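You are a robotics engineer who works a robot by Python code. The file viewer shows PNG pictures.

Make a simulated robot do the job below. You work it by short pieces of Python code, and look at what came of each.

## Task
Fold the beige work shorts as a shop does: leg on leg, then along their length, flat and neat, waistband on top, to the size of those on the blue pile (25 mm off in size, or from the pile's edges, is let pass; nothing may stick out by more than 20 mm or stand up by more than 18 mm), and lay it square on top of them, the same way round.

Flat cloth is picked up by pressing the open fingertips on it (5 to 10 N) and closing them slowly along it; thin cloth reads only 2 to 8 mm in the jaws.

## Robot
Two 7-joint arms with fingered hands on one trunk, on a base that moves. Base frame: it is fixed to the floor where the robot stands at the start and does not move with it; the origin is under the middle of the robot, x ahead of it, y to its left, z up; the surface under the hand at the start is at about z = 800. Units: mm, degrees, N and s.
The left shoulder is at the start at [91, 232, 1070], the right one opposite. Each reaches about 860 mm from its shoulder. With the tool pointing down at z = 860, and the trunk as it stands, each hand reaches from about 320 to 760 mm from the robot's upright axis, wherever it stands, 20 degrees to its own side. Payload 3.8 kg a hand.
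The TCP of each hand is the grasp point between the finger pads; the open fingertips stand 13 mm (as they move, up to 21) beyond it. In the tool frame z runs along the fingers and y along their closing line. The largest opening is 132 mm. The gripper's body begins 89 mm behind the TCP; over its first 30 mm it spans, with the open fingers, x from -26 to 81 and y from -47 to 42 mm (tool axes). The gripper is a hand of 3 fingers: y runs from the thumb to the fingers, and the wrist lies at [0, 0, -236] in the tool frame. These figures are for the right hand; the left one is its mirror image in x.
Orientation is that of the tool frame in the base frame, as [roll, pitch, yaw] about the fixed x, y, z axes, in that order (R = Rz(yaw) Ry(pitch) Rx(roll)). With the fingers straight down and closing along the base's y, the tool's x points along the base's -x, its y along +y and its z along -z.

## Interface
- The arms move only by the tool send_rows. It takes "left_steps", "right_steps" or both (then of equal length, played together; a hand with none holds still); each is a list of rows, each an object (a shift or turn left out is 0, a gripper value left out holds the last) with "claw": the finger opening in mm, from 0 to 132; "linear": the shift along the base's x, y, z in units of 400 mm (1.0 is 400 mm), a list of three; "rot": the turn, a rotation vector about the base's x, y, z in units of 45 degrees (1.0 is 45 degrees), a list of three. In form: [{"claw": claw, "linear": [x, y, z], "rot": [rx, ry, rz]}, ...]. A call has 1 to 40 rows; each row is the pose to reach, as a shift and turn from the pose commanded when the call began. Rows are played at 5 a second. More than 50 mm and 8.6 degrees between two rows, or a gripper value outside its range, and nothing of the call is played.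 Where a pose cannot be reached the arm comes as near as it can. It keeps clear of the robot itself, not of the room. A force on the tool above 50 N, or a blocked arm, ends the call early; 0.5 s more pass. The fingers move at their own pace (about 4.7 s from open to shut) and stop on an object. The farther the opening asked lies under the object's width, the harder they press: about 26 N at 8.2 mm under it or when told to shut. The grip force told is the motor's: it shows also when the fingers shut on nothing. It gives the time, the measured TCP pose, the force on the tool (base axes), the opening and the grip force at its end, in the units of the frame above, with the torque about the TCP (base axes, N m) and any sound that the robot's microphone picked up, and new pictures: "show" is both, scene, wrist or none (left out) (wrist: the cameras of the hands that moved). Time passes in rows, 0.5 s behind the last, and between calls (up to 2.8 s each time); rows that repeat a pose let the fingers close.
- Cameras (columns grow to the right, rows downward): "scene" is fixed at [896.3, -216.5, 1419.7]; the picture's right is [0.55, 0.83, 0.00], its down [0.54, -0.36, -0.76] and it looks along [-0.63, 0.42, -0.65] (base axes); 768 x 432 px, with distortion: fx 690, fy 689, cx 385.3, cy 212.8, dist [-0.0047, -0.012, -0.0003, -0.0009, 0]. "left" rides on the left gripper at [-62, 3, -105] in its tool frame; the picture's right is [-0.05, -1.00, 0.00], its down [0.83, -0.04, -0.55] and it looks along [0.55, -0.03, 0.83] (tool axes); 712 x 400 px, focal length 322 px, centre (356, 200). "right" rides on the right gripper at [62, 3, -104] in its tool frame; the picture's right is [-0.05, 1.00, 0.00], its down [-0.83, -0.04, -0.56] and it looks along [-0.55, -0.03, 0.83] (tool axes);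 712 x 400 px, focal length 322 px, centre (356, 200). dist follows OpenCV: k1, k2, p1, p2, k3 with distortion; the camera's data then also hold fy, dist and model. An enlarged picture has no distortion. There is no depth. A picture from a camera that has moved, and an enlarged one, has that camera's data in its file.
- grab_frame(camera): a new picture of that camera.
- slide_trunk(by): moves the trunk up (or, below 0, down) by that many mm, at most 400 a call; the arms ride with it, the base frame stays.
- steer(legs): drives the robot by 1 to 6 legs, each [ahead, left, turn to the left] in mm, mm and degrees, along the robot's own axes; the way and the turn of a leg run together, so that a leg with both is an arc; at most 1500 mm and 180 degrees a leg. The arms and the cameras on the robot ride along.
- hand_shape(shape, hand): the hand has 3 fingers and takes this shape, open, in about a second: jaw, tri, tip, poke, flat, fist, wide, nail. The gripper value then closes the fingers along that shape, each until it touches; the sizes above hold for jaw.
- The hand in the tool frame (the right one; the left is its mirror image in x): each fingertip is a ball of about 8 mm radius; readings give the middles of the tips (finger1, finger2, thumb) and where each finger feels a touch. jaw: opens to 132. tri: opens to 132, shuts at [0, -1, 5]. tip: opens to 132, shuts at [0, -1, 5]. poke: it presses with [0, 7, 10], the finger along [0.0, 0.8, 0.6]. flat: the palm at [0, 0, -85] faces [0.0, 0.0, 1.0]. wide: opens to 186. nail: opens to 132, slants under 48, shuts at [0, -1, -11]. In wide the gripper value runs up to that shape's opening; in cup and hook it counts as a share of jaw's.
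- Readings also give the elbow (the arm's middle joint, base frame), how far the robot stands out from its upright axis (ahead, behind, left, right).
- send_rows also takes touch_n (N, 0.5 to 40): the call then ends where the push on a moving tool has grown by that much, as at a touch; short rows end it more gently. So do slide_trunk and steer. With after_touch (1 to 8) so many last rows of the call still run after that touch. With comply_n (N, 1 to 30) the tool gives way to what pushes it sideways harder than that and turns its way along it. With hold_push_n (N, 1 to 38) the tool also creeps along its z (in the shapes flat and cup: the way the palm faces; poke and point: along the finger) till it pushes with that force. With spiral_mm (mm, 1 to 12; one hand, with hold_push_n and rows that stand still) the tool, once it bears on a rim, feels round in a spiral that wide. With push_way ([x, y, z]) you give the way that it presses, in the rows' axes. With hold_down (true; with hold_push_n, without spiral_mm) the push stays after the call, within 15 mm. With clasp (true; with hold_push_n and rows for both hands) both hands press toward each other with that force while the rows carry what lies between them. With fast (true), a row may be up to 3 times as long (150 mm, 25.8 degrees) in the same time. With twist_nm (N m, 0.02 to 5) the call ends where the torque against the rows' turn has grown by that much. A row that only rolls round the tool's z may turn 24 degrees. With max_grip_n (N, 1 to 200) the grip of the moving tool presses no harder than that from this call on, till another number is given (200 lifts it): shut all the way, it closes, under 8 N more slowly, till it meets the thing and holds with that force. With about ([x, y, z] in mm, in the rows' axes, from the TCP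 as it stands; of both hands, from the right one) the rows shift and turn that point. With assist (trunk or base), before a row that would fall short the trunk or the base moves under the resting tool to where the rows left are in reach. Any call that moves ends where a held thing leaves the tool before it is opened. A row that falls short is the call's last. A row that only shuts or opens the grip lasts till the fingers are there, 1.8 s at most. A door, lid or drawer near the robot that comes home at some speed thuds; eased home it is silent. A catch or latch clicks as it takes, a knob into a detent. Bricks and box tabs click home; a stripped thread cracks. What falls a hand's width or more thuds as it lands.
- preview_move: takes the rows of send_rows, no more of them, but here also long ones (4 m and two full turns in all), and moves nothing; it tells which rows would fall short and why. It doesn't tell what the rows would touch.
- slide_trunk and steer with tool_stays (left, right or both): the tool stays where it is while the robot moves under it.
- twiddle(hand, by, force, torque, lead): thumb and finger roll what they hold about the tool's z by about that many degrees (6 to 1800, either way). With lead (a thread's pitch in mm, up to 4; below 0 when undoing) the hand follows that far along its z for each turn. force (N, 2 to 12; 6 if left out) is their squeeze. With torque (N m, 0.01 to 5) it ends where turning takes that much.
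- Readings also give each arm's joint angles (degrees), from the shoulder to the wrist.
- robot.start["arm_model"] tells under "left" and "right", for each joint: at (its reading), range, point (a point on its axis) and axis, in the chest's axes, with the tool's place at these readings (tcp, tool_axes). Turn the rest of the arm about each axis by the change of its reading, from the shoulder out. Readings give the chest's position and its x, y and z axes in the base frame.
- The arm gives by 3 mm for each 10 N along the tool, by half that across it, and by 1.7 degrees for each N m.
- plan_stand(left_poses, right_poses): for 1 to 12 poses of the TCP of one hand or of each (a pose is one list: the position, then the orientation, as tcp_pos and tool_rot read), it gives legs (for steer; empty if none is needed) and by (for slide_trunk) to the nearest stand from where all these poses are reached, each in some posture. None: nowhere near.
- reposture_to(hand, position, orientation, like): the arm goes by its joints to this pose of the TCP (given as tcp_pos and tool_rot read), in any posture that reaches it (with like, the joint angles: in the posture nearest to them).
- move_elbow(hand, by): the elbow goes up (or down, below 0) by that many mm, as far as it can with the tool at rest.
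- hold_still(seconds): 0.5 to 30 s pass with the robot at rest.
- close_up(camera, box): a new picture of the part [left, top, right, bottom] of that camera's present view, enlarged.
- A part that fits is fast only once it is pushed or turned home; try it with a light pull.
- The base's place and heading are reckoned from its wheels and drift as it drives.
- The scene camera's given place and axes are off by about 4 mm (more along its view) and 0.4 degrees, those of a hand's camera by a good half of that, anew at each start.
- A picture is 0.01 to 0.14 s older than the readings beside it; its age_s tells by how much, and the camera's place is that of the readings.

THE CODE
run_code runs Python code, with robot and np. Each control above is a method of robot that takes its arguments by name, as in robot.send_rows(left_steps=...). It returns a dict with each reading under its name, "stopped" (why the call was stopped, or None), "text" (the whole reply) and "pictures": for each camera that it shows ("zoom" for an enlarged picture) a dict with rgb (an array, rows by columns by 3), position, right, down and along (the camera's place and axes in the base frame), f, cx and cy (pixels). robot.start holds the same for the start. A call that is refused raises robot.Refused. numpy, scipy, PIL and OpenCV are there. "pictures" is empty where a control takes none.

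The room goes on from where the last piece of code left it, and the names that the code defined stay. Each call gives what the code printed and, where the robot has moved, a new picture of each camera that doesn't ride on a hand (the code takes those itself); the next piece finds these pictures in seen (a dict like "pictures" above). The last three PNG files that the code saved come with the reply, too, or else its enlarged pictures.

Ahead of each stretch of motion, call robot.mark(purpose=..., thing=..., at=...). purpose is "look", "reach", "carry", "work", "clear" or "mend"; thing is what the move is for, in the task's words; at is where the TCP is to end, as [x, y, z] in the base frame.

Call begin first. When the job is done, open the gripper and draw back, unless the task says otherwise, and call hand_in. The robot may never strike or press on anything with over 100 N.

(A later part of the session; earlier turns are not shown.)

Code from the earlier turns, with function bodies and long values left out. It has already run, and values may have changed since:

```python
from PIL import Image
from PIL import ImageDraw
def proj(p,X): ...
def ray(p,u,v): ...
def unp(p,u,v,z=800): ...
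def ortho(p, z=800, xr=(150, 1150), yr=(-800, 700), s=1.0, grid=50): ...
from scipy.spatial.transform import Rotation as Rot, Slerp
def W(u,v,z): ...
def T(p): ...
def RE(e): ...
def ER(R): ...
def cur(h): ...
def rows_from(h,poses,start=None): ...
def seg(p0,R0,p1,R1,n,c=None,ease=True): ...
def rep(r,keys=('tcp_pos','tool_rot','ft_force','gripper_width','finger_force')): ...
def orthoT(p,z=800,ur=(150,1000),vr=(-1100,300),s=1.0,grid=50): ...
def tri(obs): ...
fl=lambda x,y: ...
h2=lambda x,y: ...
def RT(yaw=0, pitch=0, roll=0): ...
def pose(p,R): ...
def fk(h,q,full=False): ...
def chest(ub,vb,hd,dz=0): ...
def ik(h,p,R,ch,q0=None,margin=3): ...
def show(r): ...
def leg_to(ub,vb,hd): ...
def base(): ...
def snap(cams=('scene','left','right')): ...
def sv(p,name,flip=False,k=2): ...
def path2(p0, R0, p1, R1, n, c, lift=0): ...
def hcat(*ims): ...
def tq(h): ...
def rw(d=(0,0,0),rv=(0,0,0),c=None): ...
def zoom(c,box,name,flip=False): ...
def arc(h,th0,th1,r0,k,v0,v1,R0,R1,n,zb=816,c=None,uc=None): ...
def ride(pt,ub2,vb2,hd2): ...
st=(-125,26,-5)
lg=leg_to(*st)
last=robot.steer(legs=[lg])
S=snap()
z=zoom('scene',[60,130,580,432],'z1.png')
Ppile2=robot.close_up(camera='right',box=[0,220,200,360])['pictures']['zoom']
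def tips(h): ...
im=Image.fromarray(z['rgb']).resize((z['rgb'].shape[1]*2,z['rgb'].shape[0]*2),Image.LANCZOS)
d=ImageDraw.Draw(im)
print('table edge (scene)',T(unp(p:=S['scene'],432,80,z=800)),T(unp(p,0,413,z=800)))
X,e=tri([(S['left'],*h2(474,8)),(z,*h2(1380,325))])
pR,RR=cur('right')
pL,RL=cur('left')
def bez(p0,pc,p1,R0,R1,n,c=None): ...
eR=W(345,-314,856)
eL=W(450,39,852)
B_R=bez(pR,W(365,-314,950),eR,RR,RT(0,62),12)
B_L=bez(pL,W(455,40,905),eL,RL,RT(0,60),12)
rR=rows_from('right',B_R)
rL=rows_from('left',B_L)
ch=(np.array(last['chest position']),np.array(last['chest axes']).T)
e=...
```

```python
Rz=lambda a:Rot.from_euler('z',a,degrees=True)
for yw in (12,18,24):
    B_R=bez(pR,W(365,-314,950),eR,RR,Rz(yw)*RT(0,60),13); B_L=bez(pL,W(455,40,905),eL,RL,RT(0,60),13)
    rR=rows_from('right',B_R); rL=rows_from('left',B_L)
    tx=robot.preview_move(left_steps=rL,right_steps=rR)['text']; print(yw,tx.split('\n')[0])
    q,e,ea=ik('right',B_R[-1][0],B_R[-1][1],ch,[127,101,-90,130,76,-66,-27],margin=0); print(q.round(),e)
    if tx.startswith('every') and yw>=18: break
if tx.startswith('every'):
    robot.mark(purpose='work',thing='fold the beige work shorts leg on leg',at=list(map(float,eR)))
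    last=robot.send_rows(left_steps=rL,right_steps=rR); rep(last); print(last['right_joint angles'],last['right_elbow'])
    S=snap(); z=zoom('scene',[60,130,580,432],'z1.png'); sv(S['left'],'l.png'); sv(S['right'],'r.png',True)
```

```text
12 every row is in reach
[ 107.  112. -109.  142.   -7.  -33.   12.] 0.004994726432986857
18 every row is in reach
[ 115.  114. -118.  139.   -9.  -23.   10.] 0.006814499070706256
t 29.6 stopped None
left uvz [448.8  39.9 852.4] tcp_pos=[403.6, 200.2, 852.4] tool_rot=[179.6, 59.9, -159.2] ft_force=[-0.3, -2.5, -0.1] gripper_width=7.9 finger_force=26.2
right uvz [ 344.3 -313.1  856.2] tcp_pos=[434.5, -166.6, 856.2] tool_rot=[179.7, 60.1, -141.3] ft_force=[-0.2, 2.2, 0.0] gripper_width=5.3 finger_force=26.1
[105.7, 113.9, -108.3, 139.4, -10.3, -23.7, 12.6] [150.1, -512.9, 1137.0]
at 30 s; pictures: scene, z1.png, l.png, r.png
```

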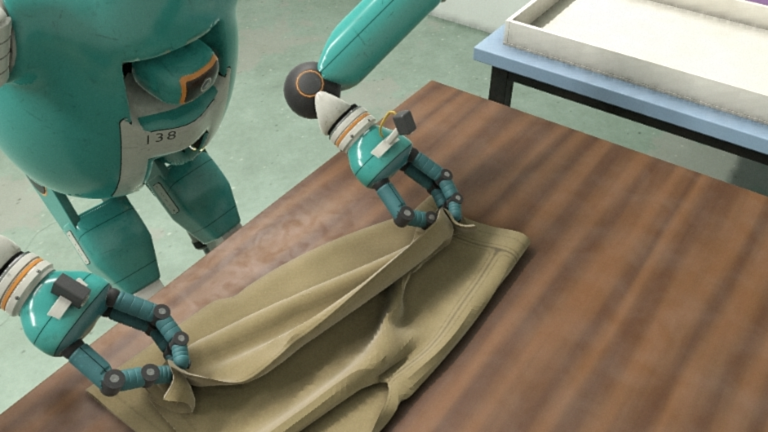

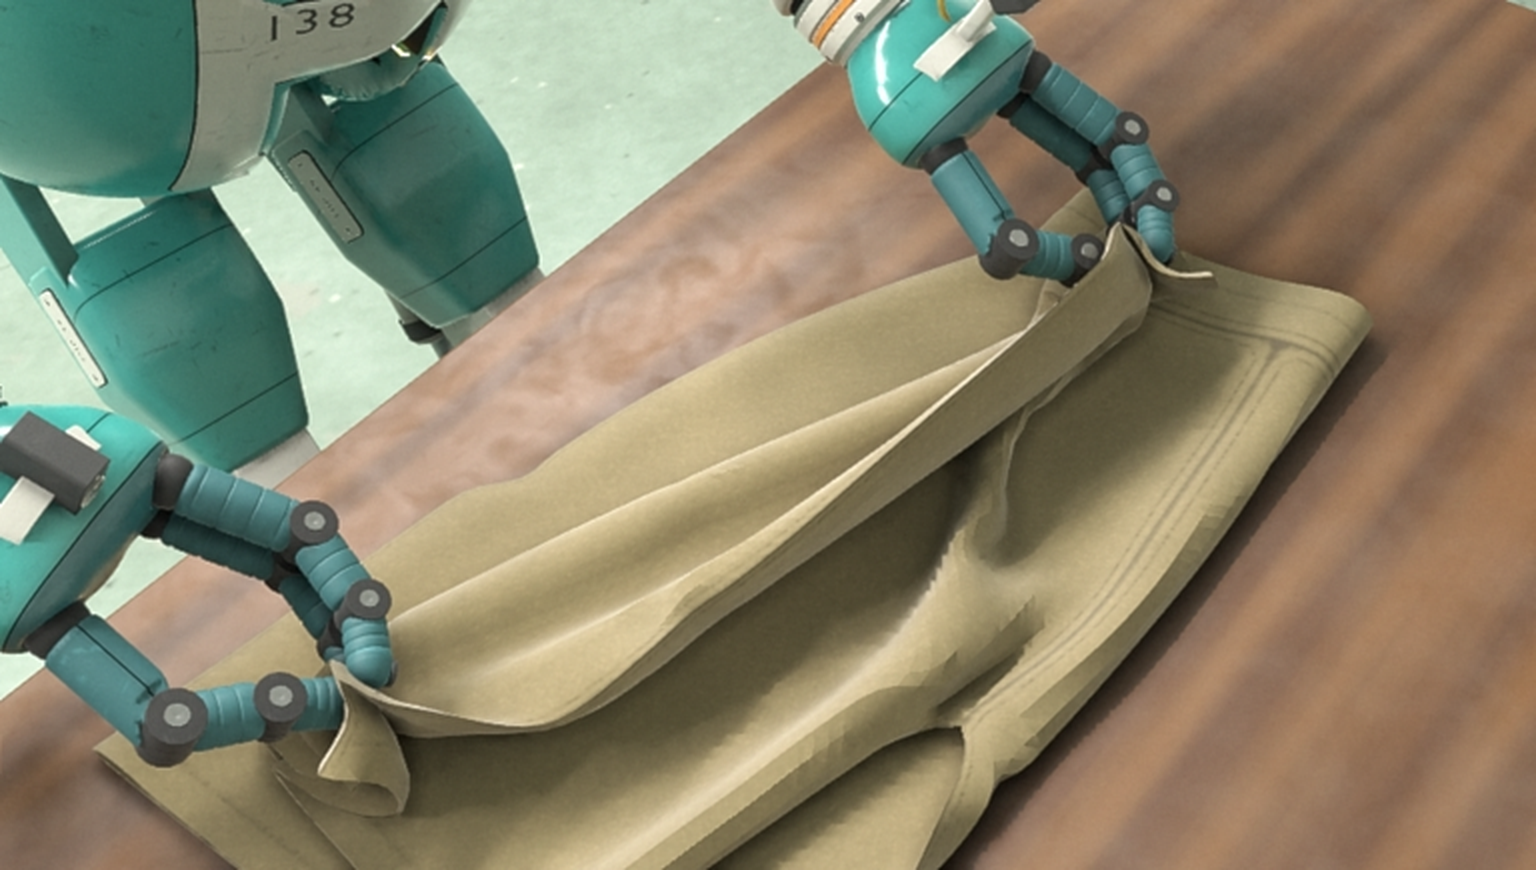

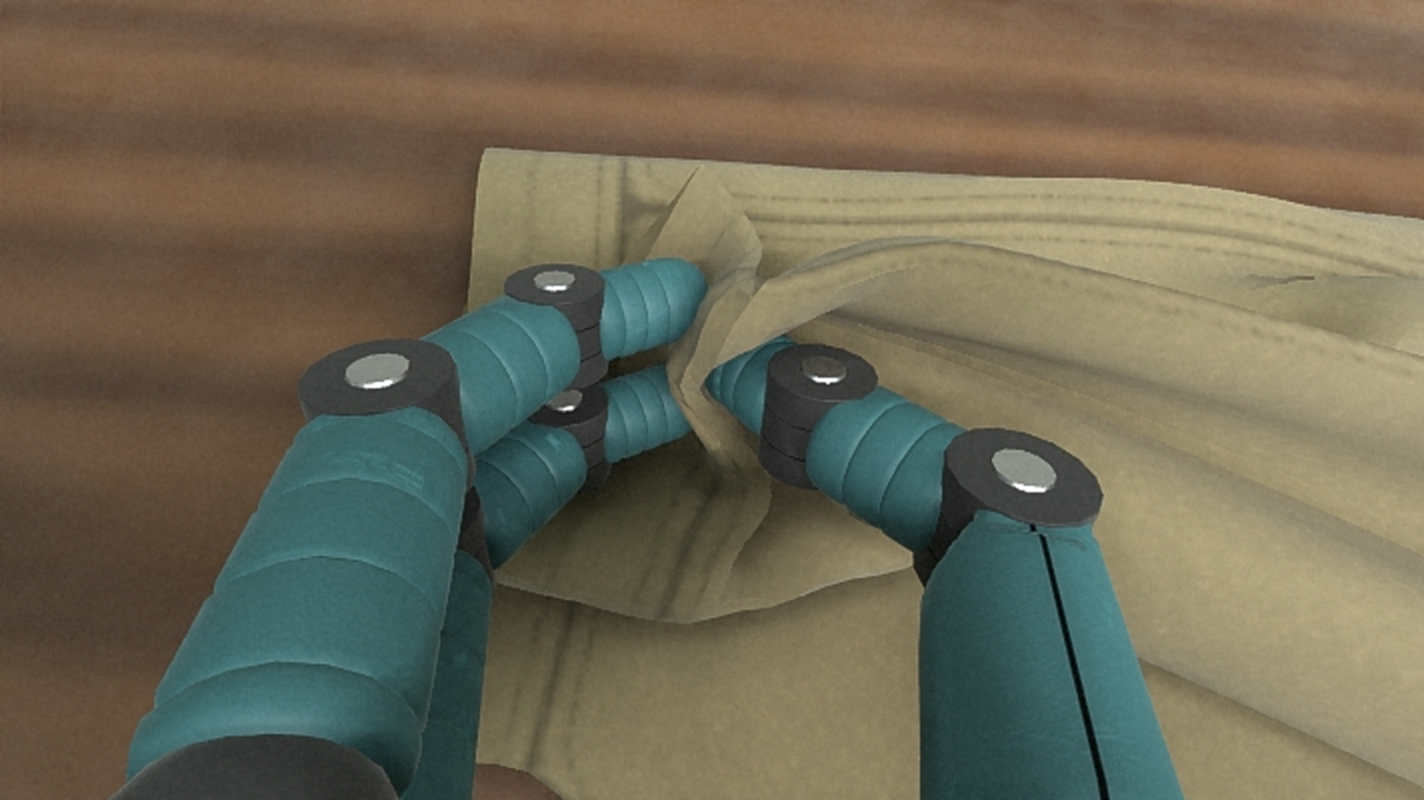

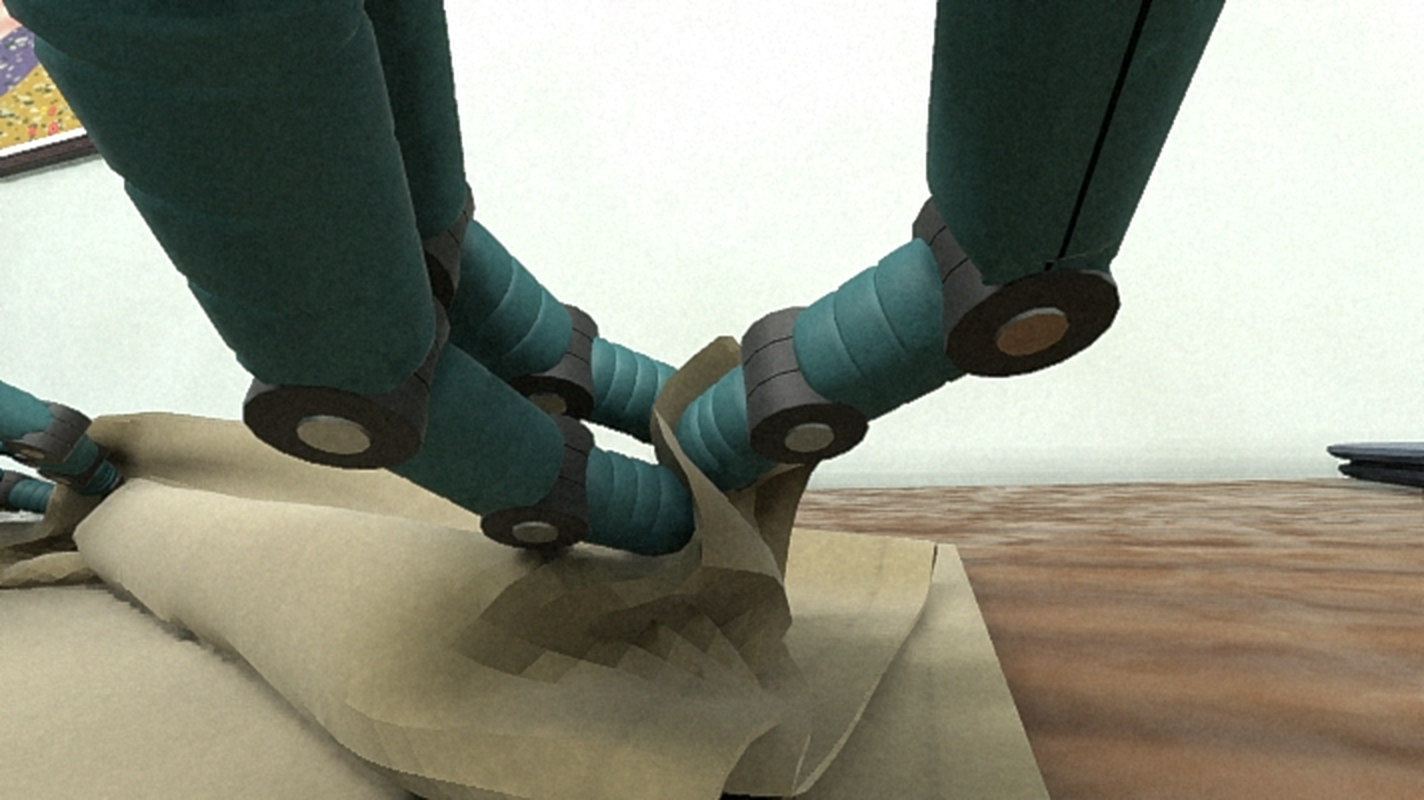

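```python
pR,RR=cur('right');pL,RL=cur('left')
tR=W(575,-306,1057); tL=W(575,45,953)
B_R=bez(pR,W(395,-309,1035),tR,RR,Rz(5)*RT(0,60),11); B_L=bez(pL,W(475,44,940),tL,RL,RT(0,60),11)
print([round(np.linalg.norm(a[0]-b[0])) for a,b in zip(B_R,B_L)])
rR=rows_from('right',B_R); rL=rows_from('left',B_L)
tx=robot.preview_move(left_steps=rL,right_steps=rR)['text']; print(tx.split('\n')[0])
if tx.startswith('every'):
    robot.mark(purpose='mend',thing='roll the fold of the beige work shorts back to the centre seam',at=list(map(float,tR)))
    last=robot.send_rows(left_steps=rL,right_steps=rR); rep(last)
    S=snap(); z=zoom('scene',[60,130,580,432],'z1.png'); sv(S['left'],'l.png'); sv(S['right'],'r.png',True)
```

```text
[367, 367, 367, 366, 366, 366, 366, 366, 366, 366, 366]
every row is in reach
t 33.8 stopped None
left uvz [575.2  45.1 952.9] tcp_pos=[519.5, 250.9, 952.9] tool_rot=[-179.8, 60.3, -158.7] ft_force=[-0.3, -0.9, -0.3] gripper_width=7.9 finger_force=26.0
right uvz [ 575.4 -306.8 1057.2] tcp_pos=[647.5, -76.8, 1057.2] tool_rot=[-180.0, 60.2, -153.2] ft_force=[-0.5, 1.0, -0.9] gripper_width=5.0 finger_force=25.6
at 35 s; pictures: scene, z1.png, l.png, r.png
```

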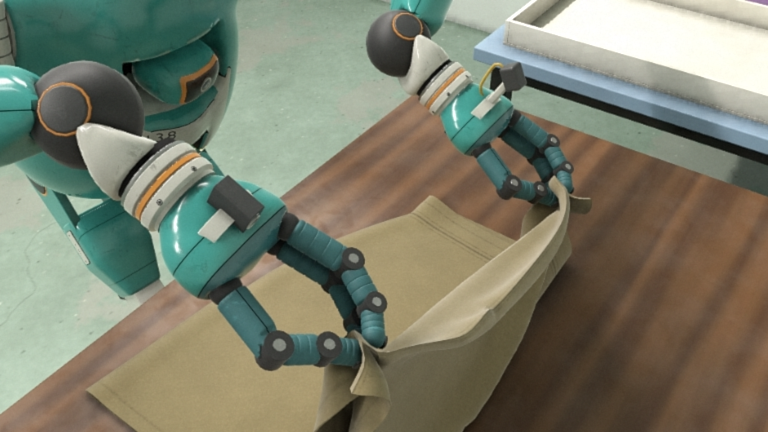

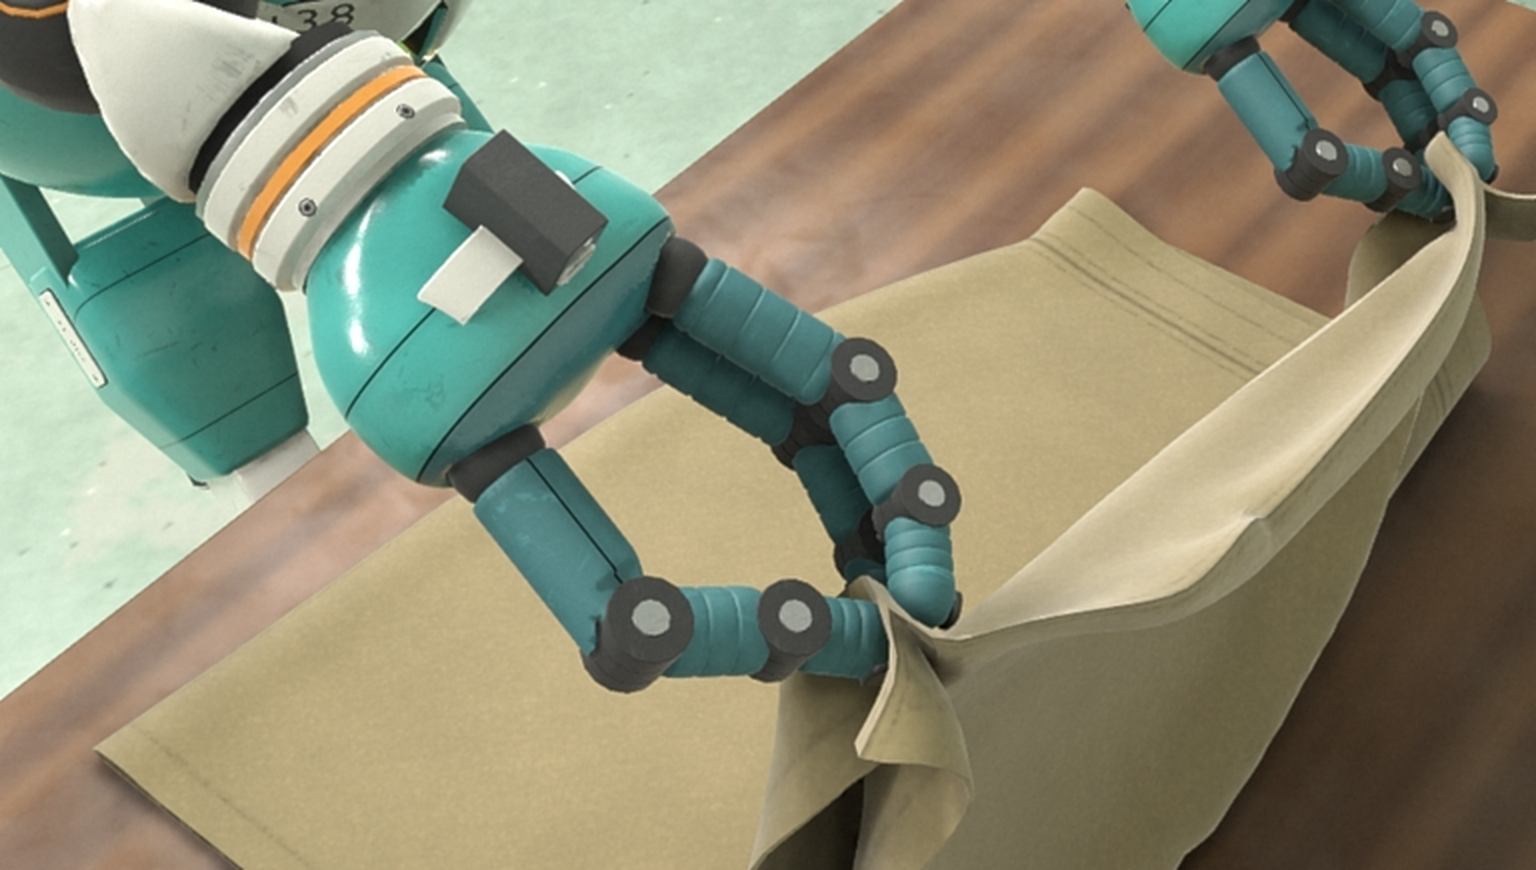

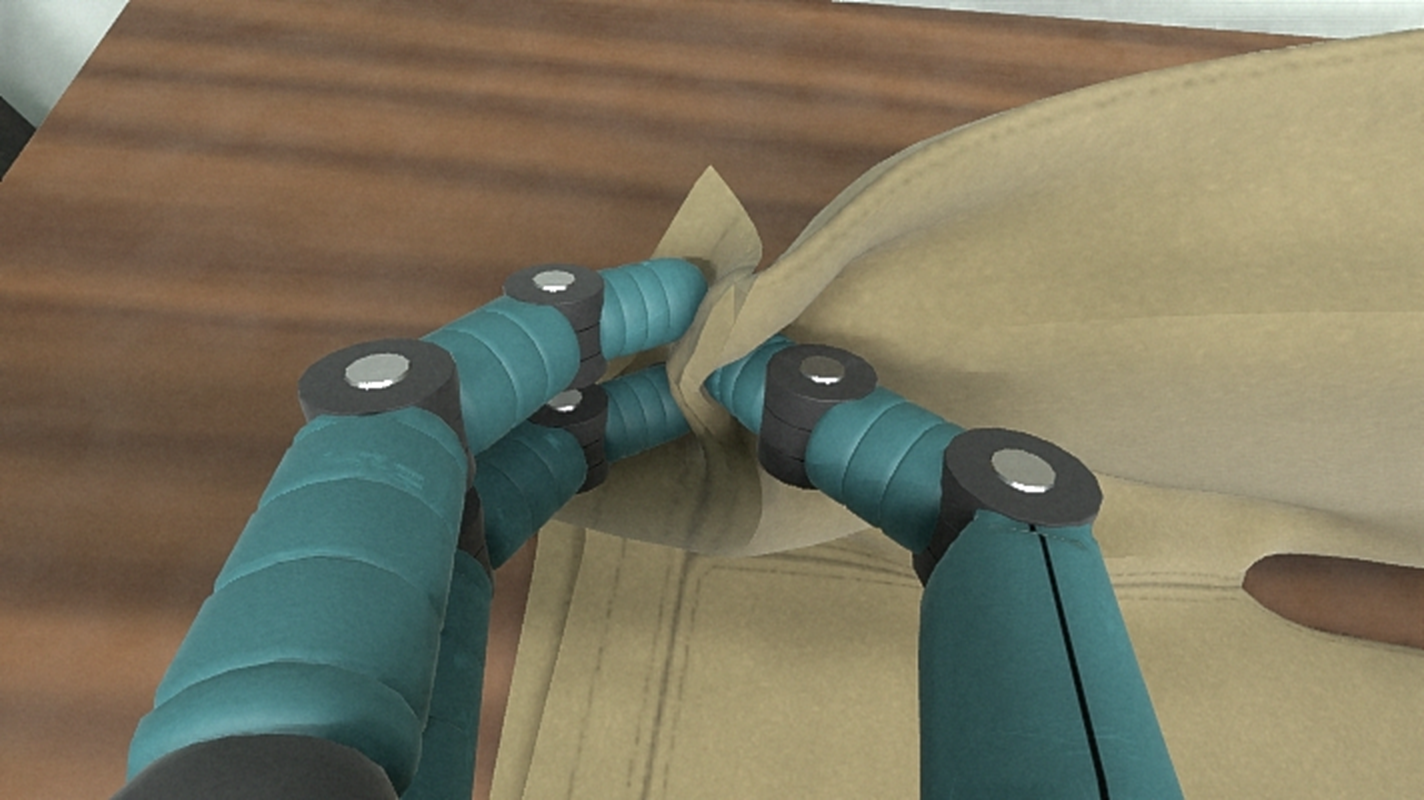

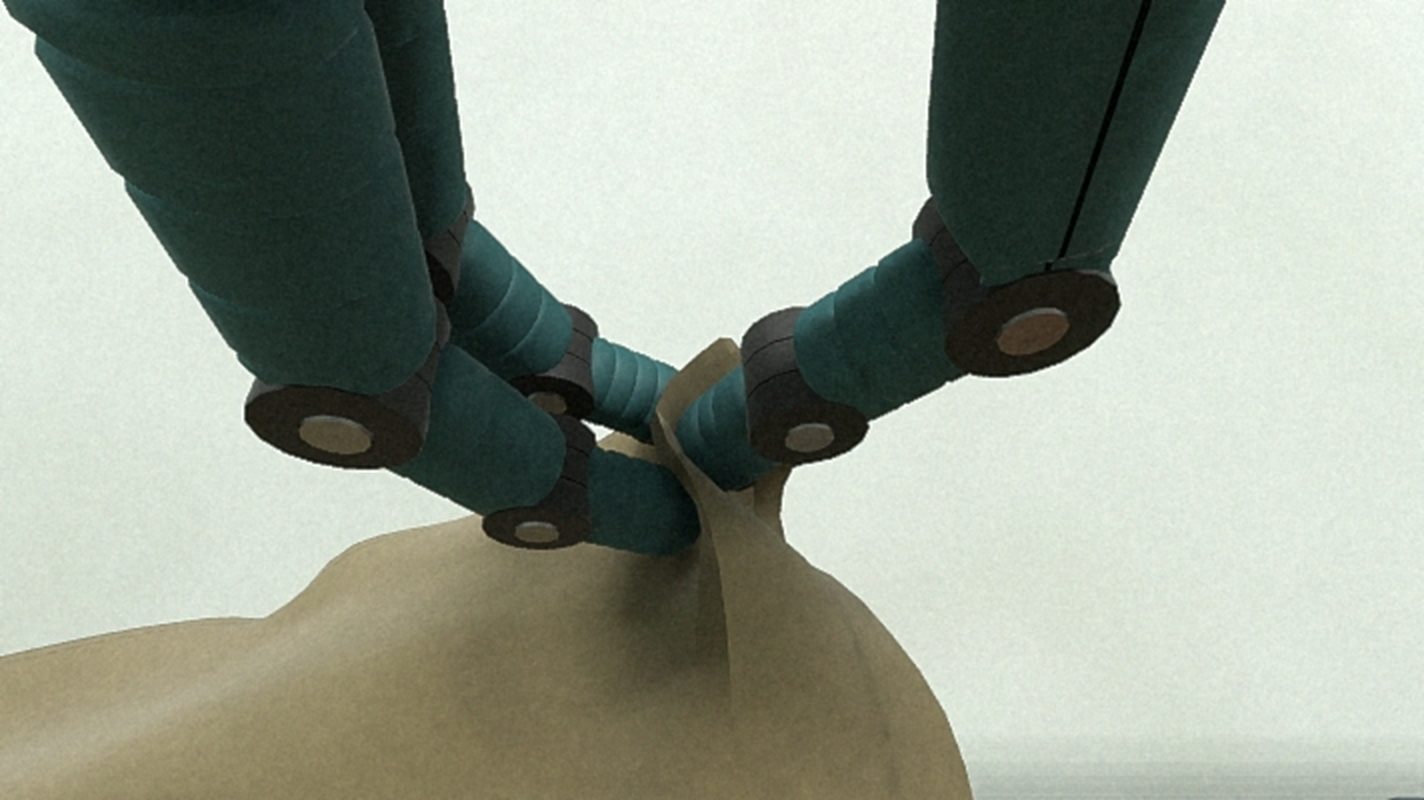

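```python
p=S['left']
print('crotch',T(unp(p,*h2(1243,584),z=805)),'seam',T(unp(p,*h2(900,560),z=806)),T(unp(p,*h2(1120,583),z=805)),'waist edge',T(unp(p,*h2(495,795),z=803)))
print('near waist',T(unp(z,*h2(1086,187),z=815)),'near hem',T(unp(z,*h2(93,748),z=805)))
pR,RR=cur('right');pL,RL=cur('left')
eR=W(362,-307,852); eL=W(465,45,848)
B_R=bez(pR,W(462,-307,950),eR,RR,Rz(15)*RT(0,62),15); B_L=bez(pL,W(515,45,897),eL,RL,RT(0,70),15)
print([round(np.linalg.norm(a[0]-b[0])) for a,b in zip(B_R,B_L)])
rR=rows_from('right',B_R); rL=rows_from('left',B_L)
tx=robot.preview_move(left_steps=rL,right_steps=rR)['text']; print(tx.split('\n')[0])
if tx.startswith('every'):
    robot.mark(purpose='work',thing='fold the beige work shorts leg on leg',at=list(map(float,eR)))
    last=robot.send_rows(left_steps=rL,right_steps=rR); rep(last)
    S=snap(); z=zoom('scene',[60,130,580,432],'z1.png'); sv(S['left'],'l.png'); sv(S['right'],'r.png',True)
```

```text
crotch [ 570.3 -174.7  805. ] seam [574.8 -35.9 806. ] [ 569. -124.  805.] waist edge [491.8 109.4 803. ]
near waist [382.6 115.5 815. ] near hem [ 251.8 -357.8  805. ]
[366, 364, 363, 362, 361, 360, 360, 360, 360, 361, 362, 363, 364, 366, 367]
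every row is in reach
t 39.2 stopped None
left uvz [465.5  43.9 848.1] tcp_pos=[417.7, 210.0, 848.1] tool_rot=[-179.4, 69.9, -158.1] ft_force=[-0.1, -2.4, -0.1] gripper_width=7.0 finger_force=26.2
right uvz [ 361.8 -307.   851.7] tcp_pos=[448.6, -154.6, 851.7] tool_rot=[-180.0, 62.0, -144.0] ft_force=[0.1, 1.8, 0.2] gripper_width=5.0 finger_force=25.7
at 39 s; pictures: scene, z1.png, l.png, r.png
```

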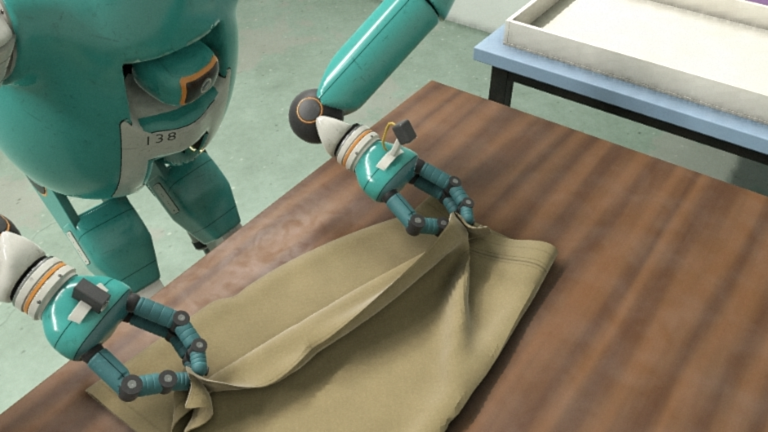

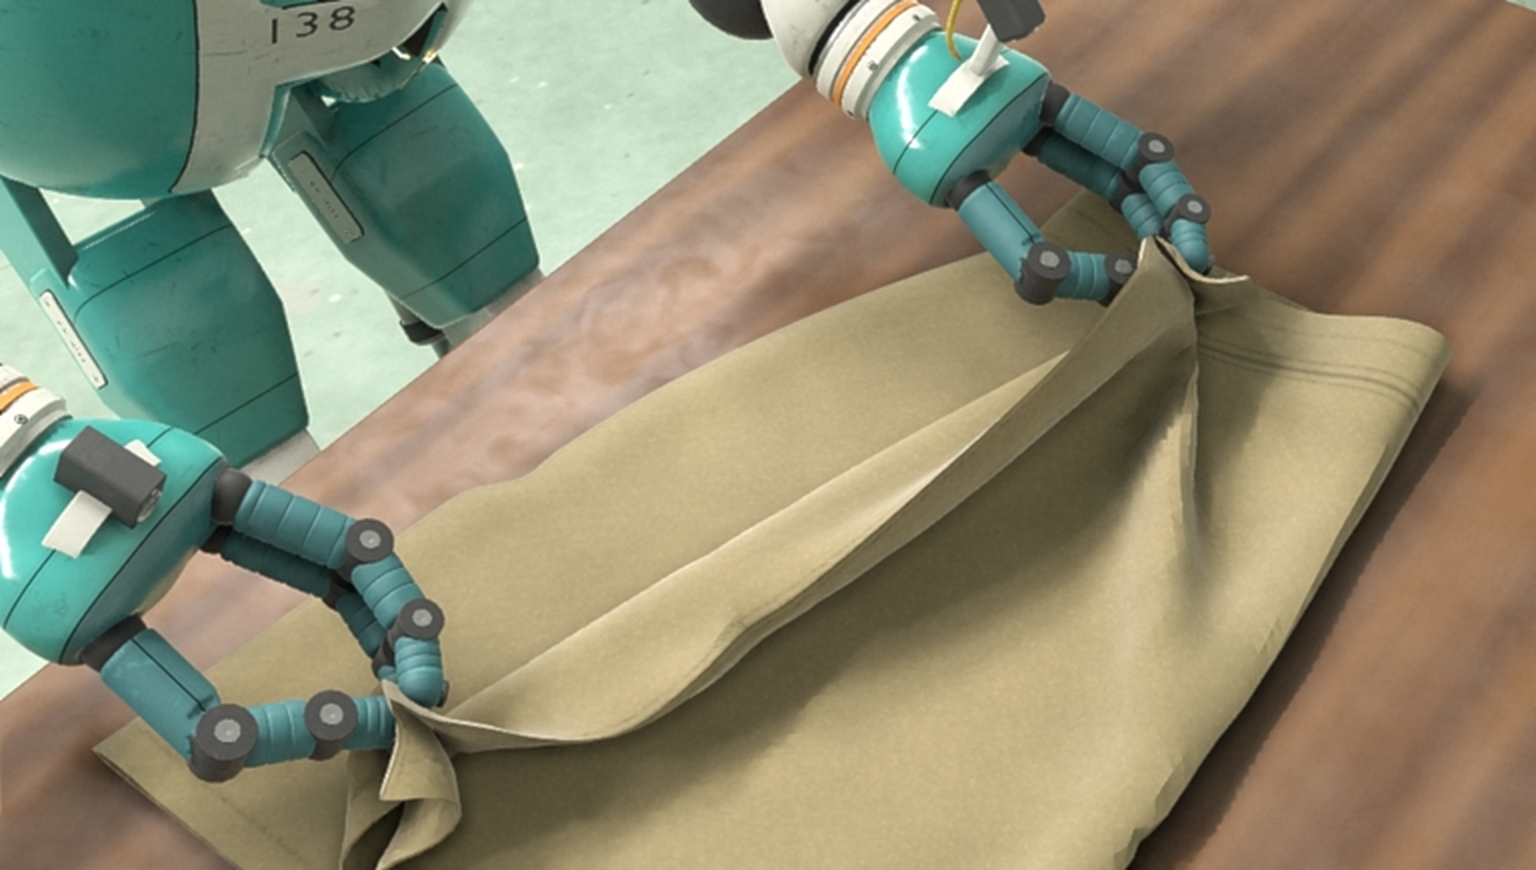

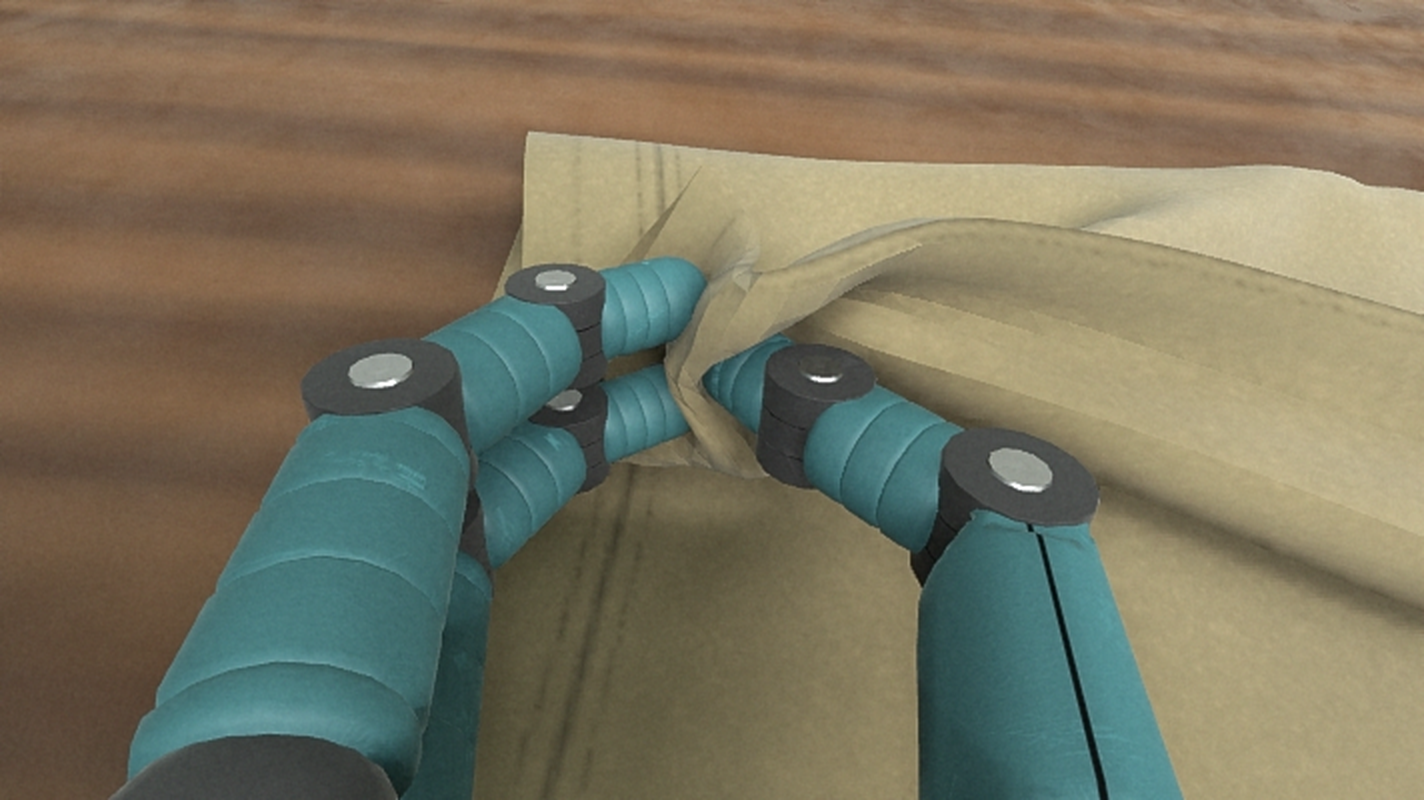

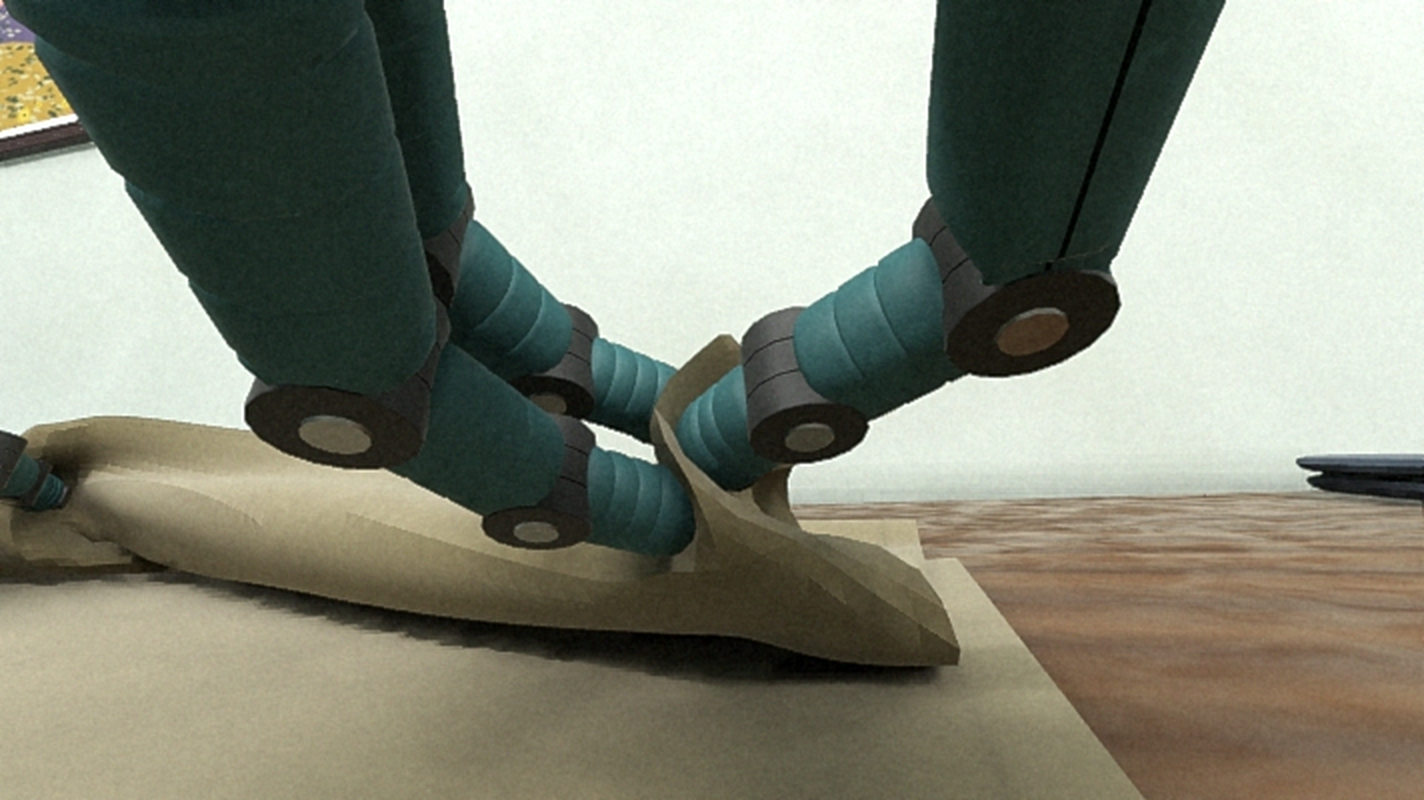

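```python
X,e=tri([(S['left'],*h2(528,132)),(z,*h2(1445,340))]);print('fold waist top',T(X),e)
for a in [(1450,355),(1390,450),(1280,665),(1140,850)]: print(T(unp(z,*h2(*a),z=810)))
orthoT(S['scene'],z=810,ur=(150,700),vr=(-450,200),s=2).save('o.png')
zr=zoom('right',[210,90,330,180],'z2.png',True)
print('near waist',T(unp(z,*h2(1086,187),z=815)),'near hem',T(unp(z,*h2(93,748),z=805)))
```

```text
fold waist top [573.1 103.3 827.3] [0.3, 0.3]
[573.6 113.6 810. ]
[577.   46.1 810. ]
[591.5 -78.9 810. ]
[ 588.9 -176.9  810. ]
near waist [382.6 115.5 815. ] near hem [ 251.8 -357.8  805. ]
at 39 s; pictures: o.png, z2.png
```

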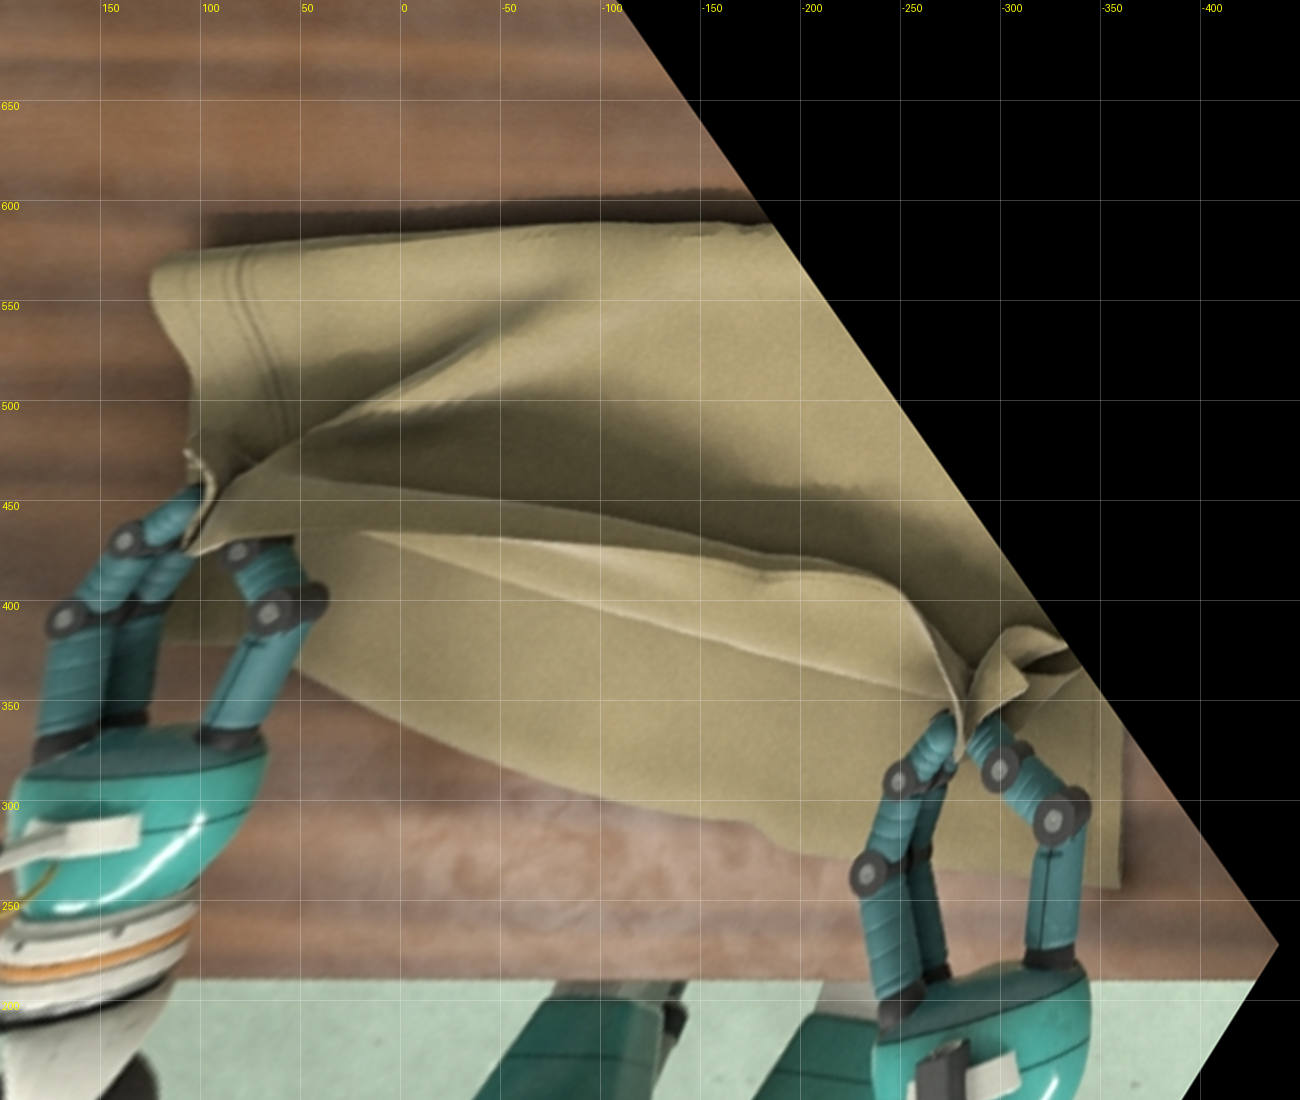

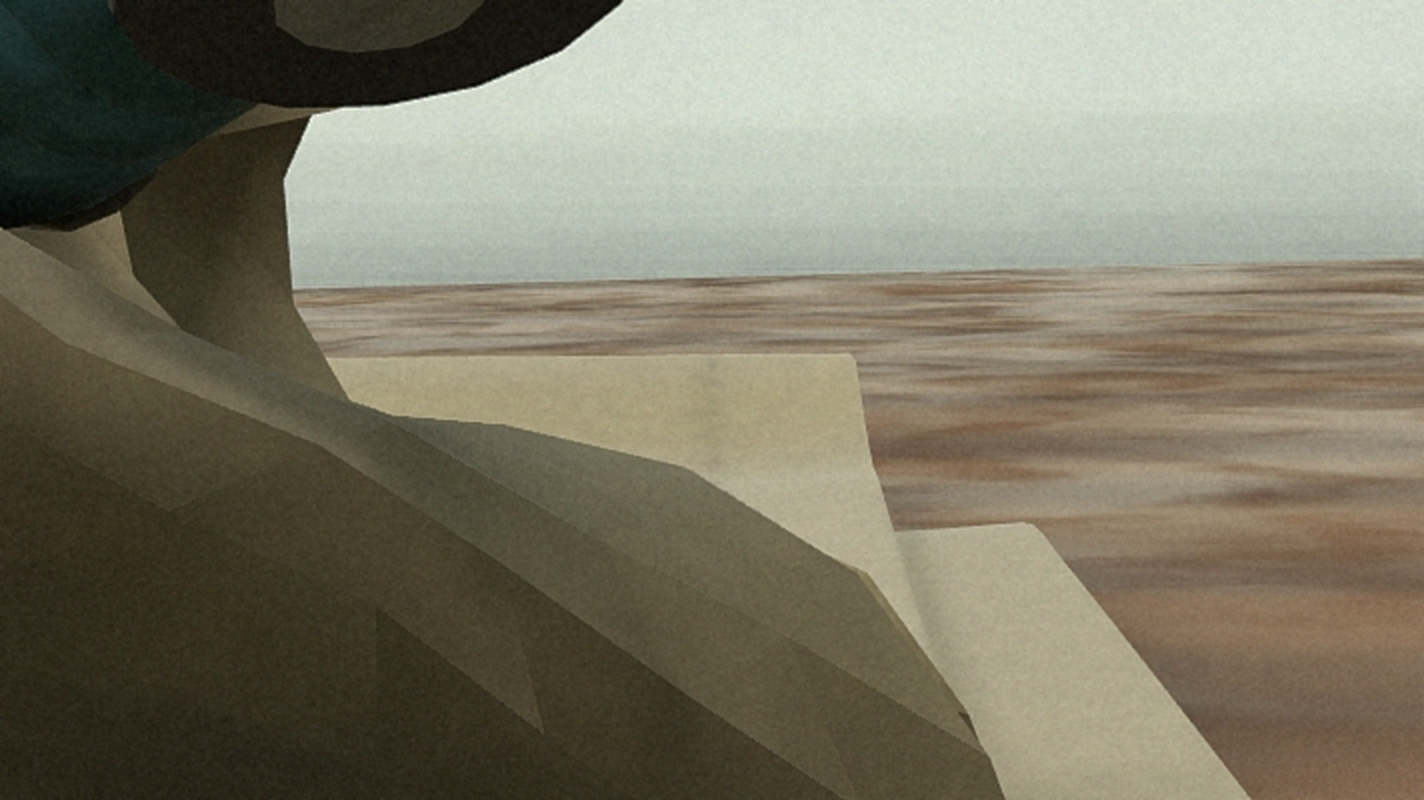

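```python
zc=zoom('scene',[280,90,490,250],'z1.png')
im=Image.open('z1.png'); d=ImageDraw.Draw(im)
p_,R_=cur('left')
for x in range(-125,76,25):
    q=[proj(zc,p_+R_.apply([x,0,zz_]))[:2]*2 for zz_ in (-250,0)]; d.line([tuple(q[0]),tuple(q[1])],fill=(255,0,0)); d.text(tuple(q[1]),str(x),fill=(255,255,0))
for zz_ in range(-250,1,50):
    q=[proj(zc,p_+R_.apply([x,0,zz_]))[:2]*2 for x in (-125,75)]; d.line([tuple(q[0]),tuple(q[1])],fill=(255,0,0)); d.text(tuple(q[0]),str(zz_),fill=(255,255,0))
im.save('z1.png')
print(last['left_joint angles'],last['right_joint angles'])
pR,RR=cur('right');pL,RL=cur('left')
for pl,pr,yw in [(78,70,22),(85,76,25),(85,80,28)]:
    eR=W(322,-307,868); eL=W(448,45,860)
    B_R=seg(pR,RR,eR,Rz(yw)*RT(0,pr),8); B_L=seg(pL,RL,eL,RT(0,pl),8)
    print(pl,pr,robot.preview_move(left_steps=rows_from('left',B_L),right_steps=rows_from('right',B_R))['text'].split('\n')[:2])
```

```text
[124.3, 41.6, -113.1, 121.0, -161.2, 94.5, 40.4] [89.4, 109.1, -91.2, 139.1, -11.3, -31.2, 16.5]
78 70 ['every row is in reach', 'left fingertips at the last pose, as now bent (base frame): [[404.0, 214.0, 871.0], [399.0, 212.0, 848.0], [405.0, 199.0, 860.0]]']
85 76 ['every row is in reach', 'left fingertips at the last pose, as now bent (base frame): [[403.0, 213.0, 872.0], [400.0, 212.0, 848.0], [405.0, 199.0, 860.0]]']
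85 80 ['every row is in reach', 'left fingertips at the last pose, as now bent (base frame): [[403.0, 213.0, 872.0], [400.0, 212.0, 848.0], [405.0, 199.0, 860.0]]']
at 39 s; pictures: scene, z1.png
```

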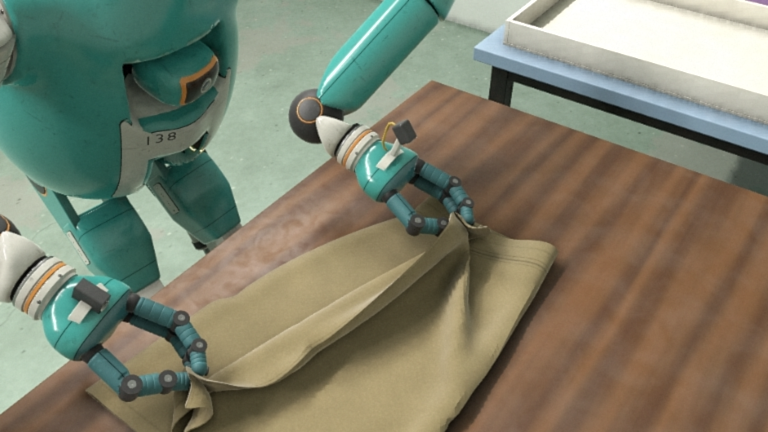

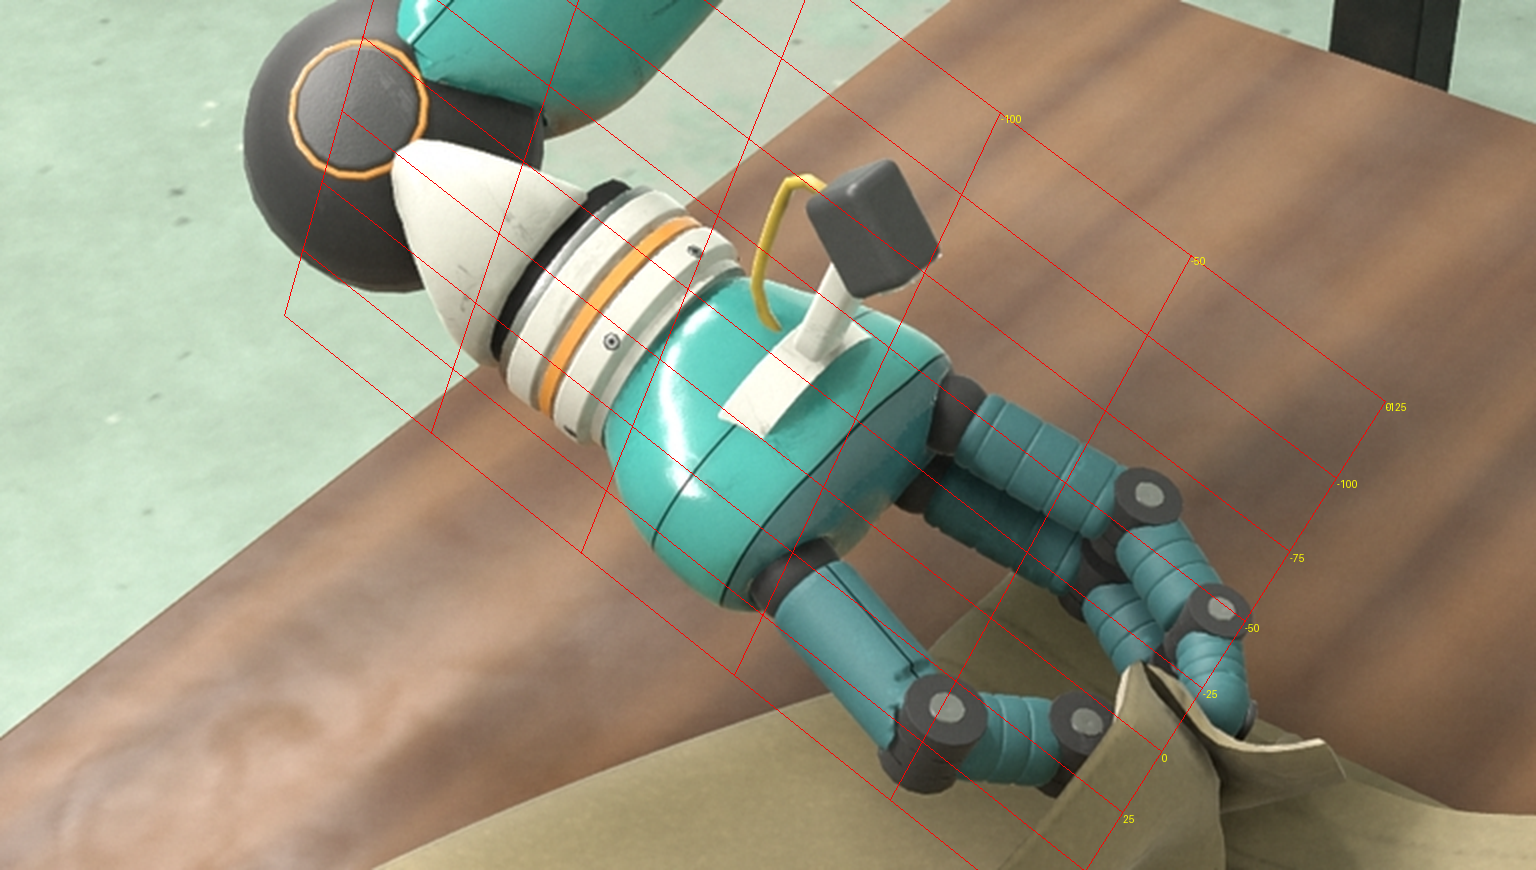

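```python
eR=W(320,-309,872); eL=W(446,45,860)
B_R=seg(pR,RR,eR,Rz(18)*RT(0,76),8); B_L=seg(pL,RL,eL,RT(0,85),8)
tx=robot.preview_move(left_steps=rows_from('left',B_L),right_steps=rows_from('right',B_R))['text']; print(tx.split('\n')[0])
if not tx.startswith('every'):
    B_R=seg(pR,RR,eR,Rz(25)*RT(0,76),8)
print([round(np.linalg.norm(a[0]-b[0])) for a,b in zip(B_R,B_L)],np.linalg.norm(pR-pL))
# keep the span between the hands as it is
d=np.linalg.norm(pR-pL); dv=np.sqrt(d*d-126**2-12**2); eR=W(320,45-dv+1,872); print(T(eR))
B_R=seg(pR,RR,eR,B_R[-1][1],8)
robot.mark(purpose='work',thing='fold the beige work shorts leg on leg',at=list(map(float,eR)))
last=robot.send_rows(left_steps=rows_from('left',B_L),right_steps=rows_from('right',B_R)); rep(last)
S=snap(); z=zoom('scene',[60,130,580,432],'z1.png'); sv(S['right'],'r.png',True)
orthoT(S['scene'],z=810,ur=(150,700),vr=(-450,200),s=2).save('o.png')
```

```text
every row is in reach
[367, 368, 369, 371, 372, 374, 375, 376] 365.92476002588296
[ 320.  -297.3  872. ]
t 41.4 stopped None
left uvz [445.8  45.7 861.1] tcp_pos=[398.8, 204.5, 861.1] tool_rot=[-178.8, 84.9, -157.3] ft_force=[-0.4, -1.7, -0.6] gripper_width=7.0 finger_force=26.2
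right uvz [ 320.1 -297.2  872.6] tcp_pos=[406.2, -160.6, 872.6] tool_rot=[-179.7, 75.8, -140.3] ft_force=[0.1, 1.0, 0.0] gripper_width=5.0 finger_force=26.0
at 42 s; pictures: scene, z1.png, r.png, o.png
```

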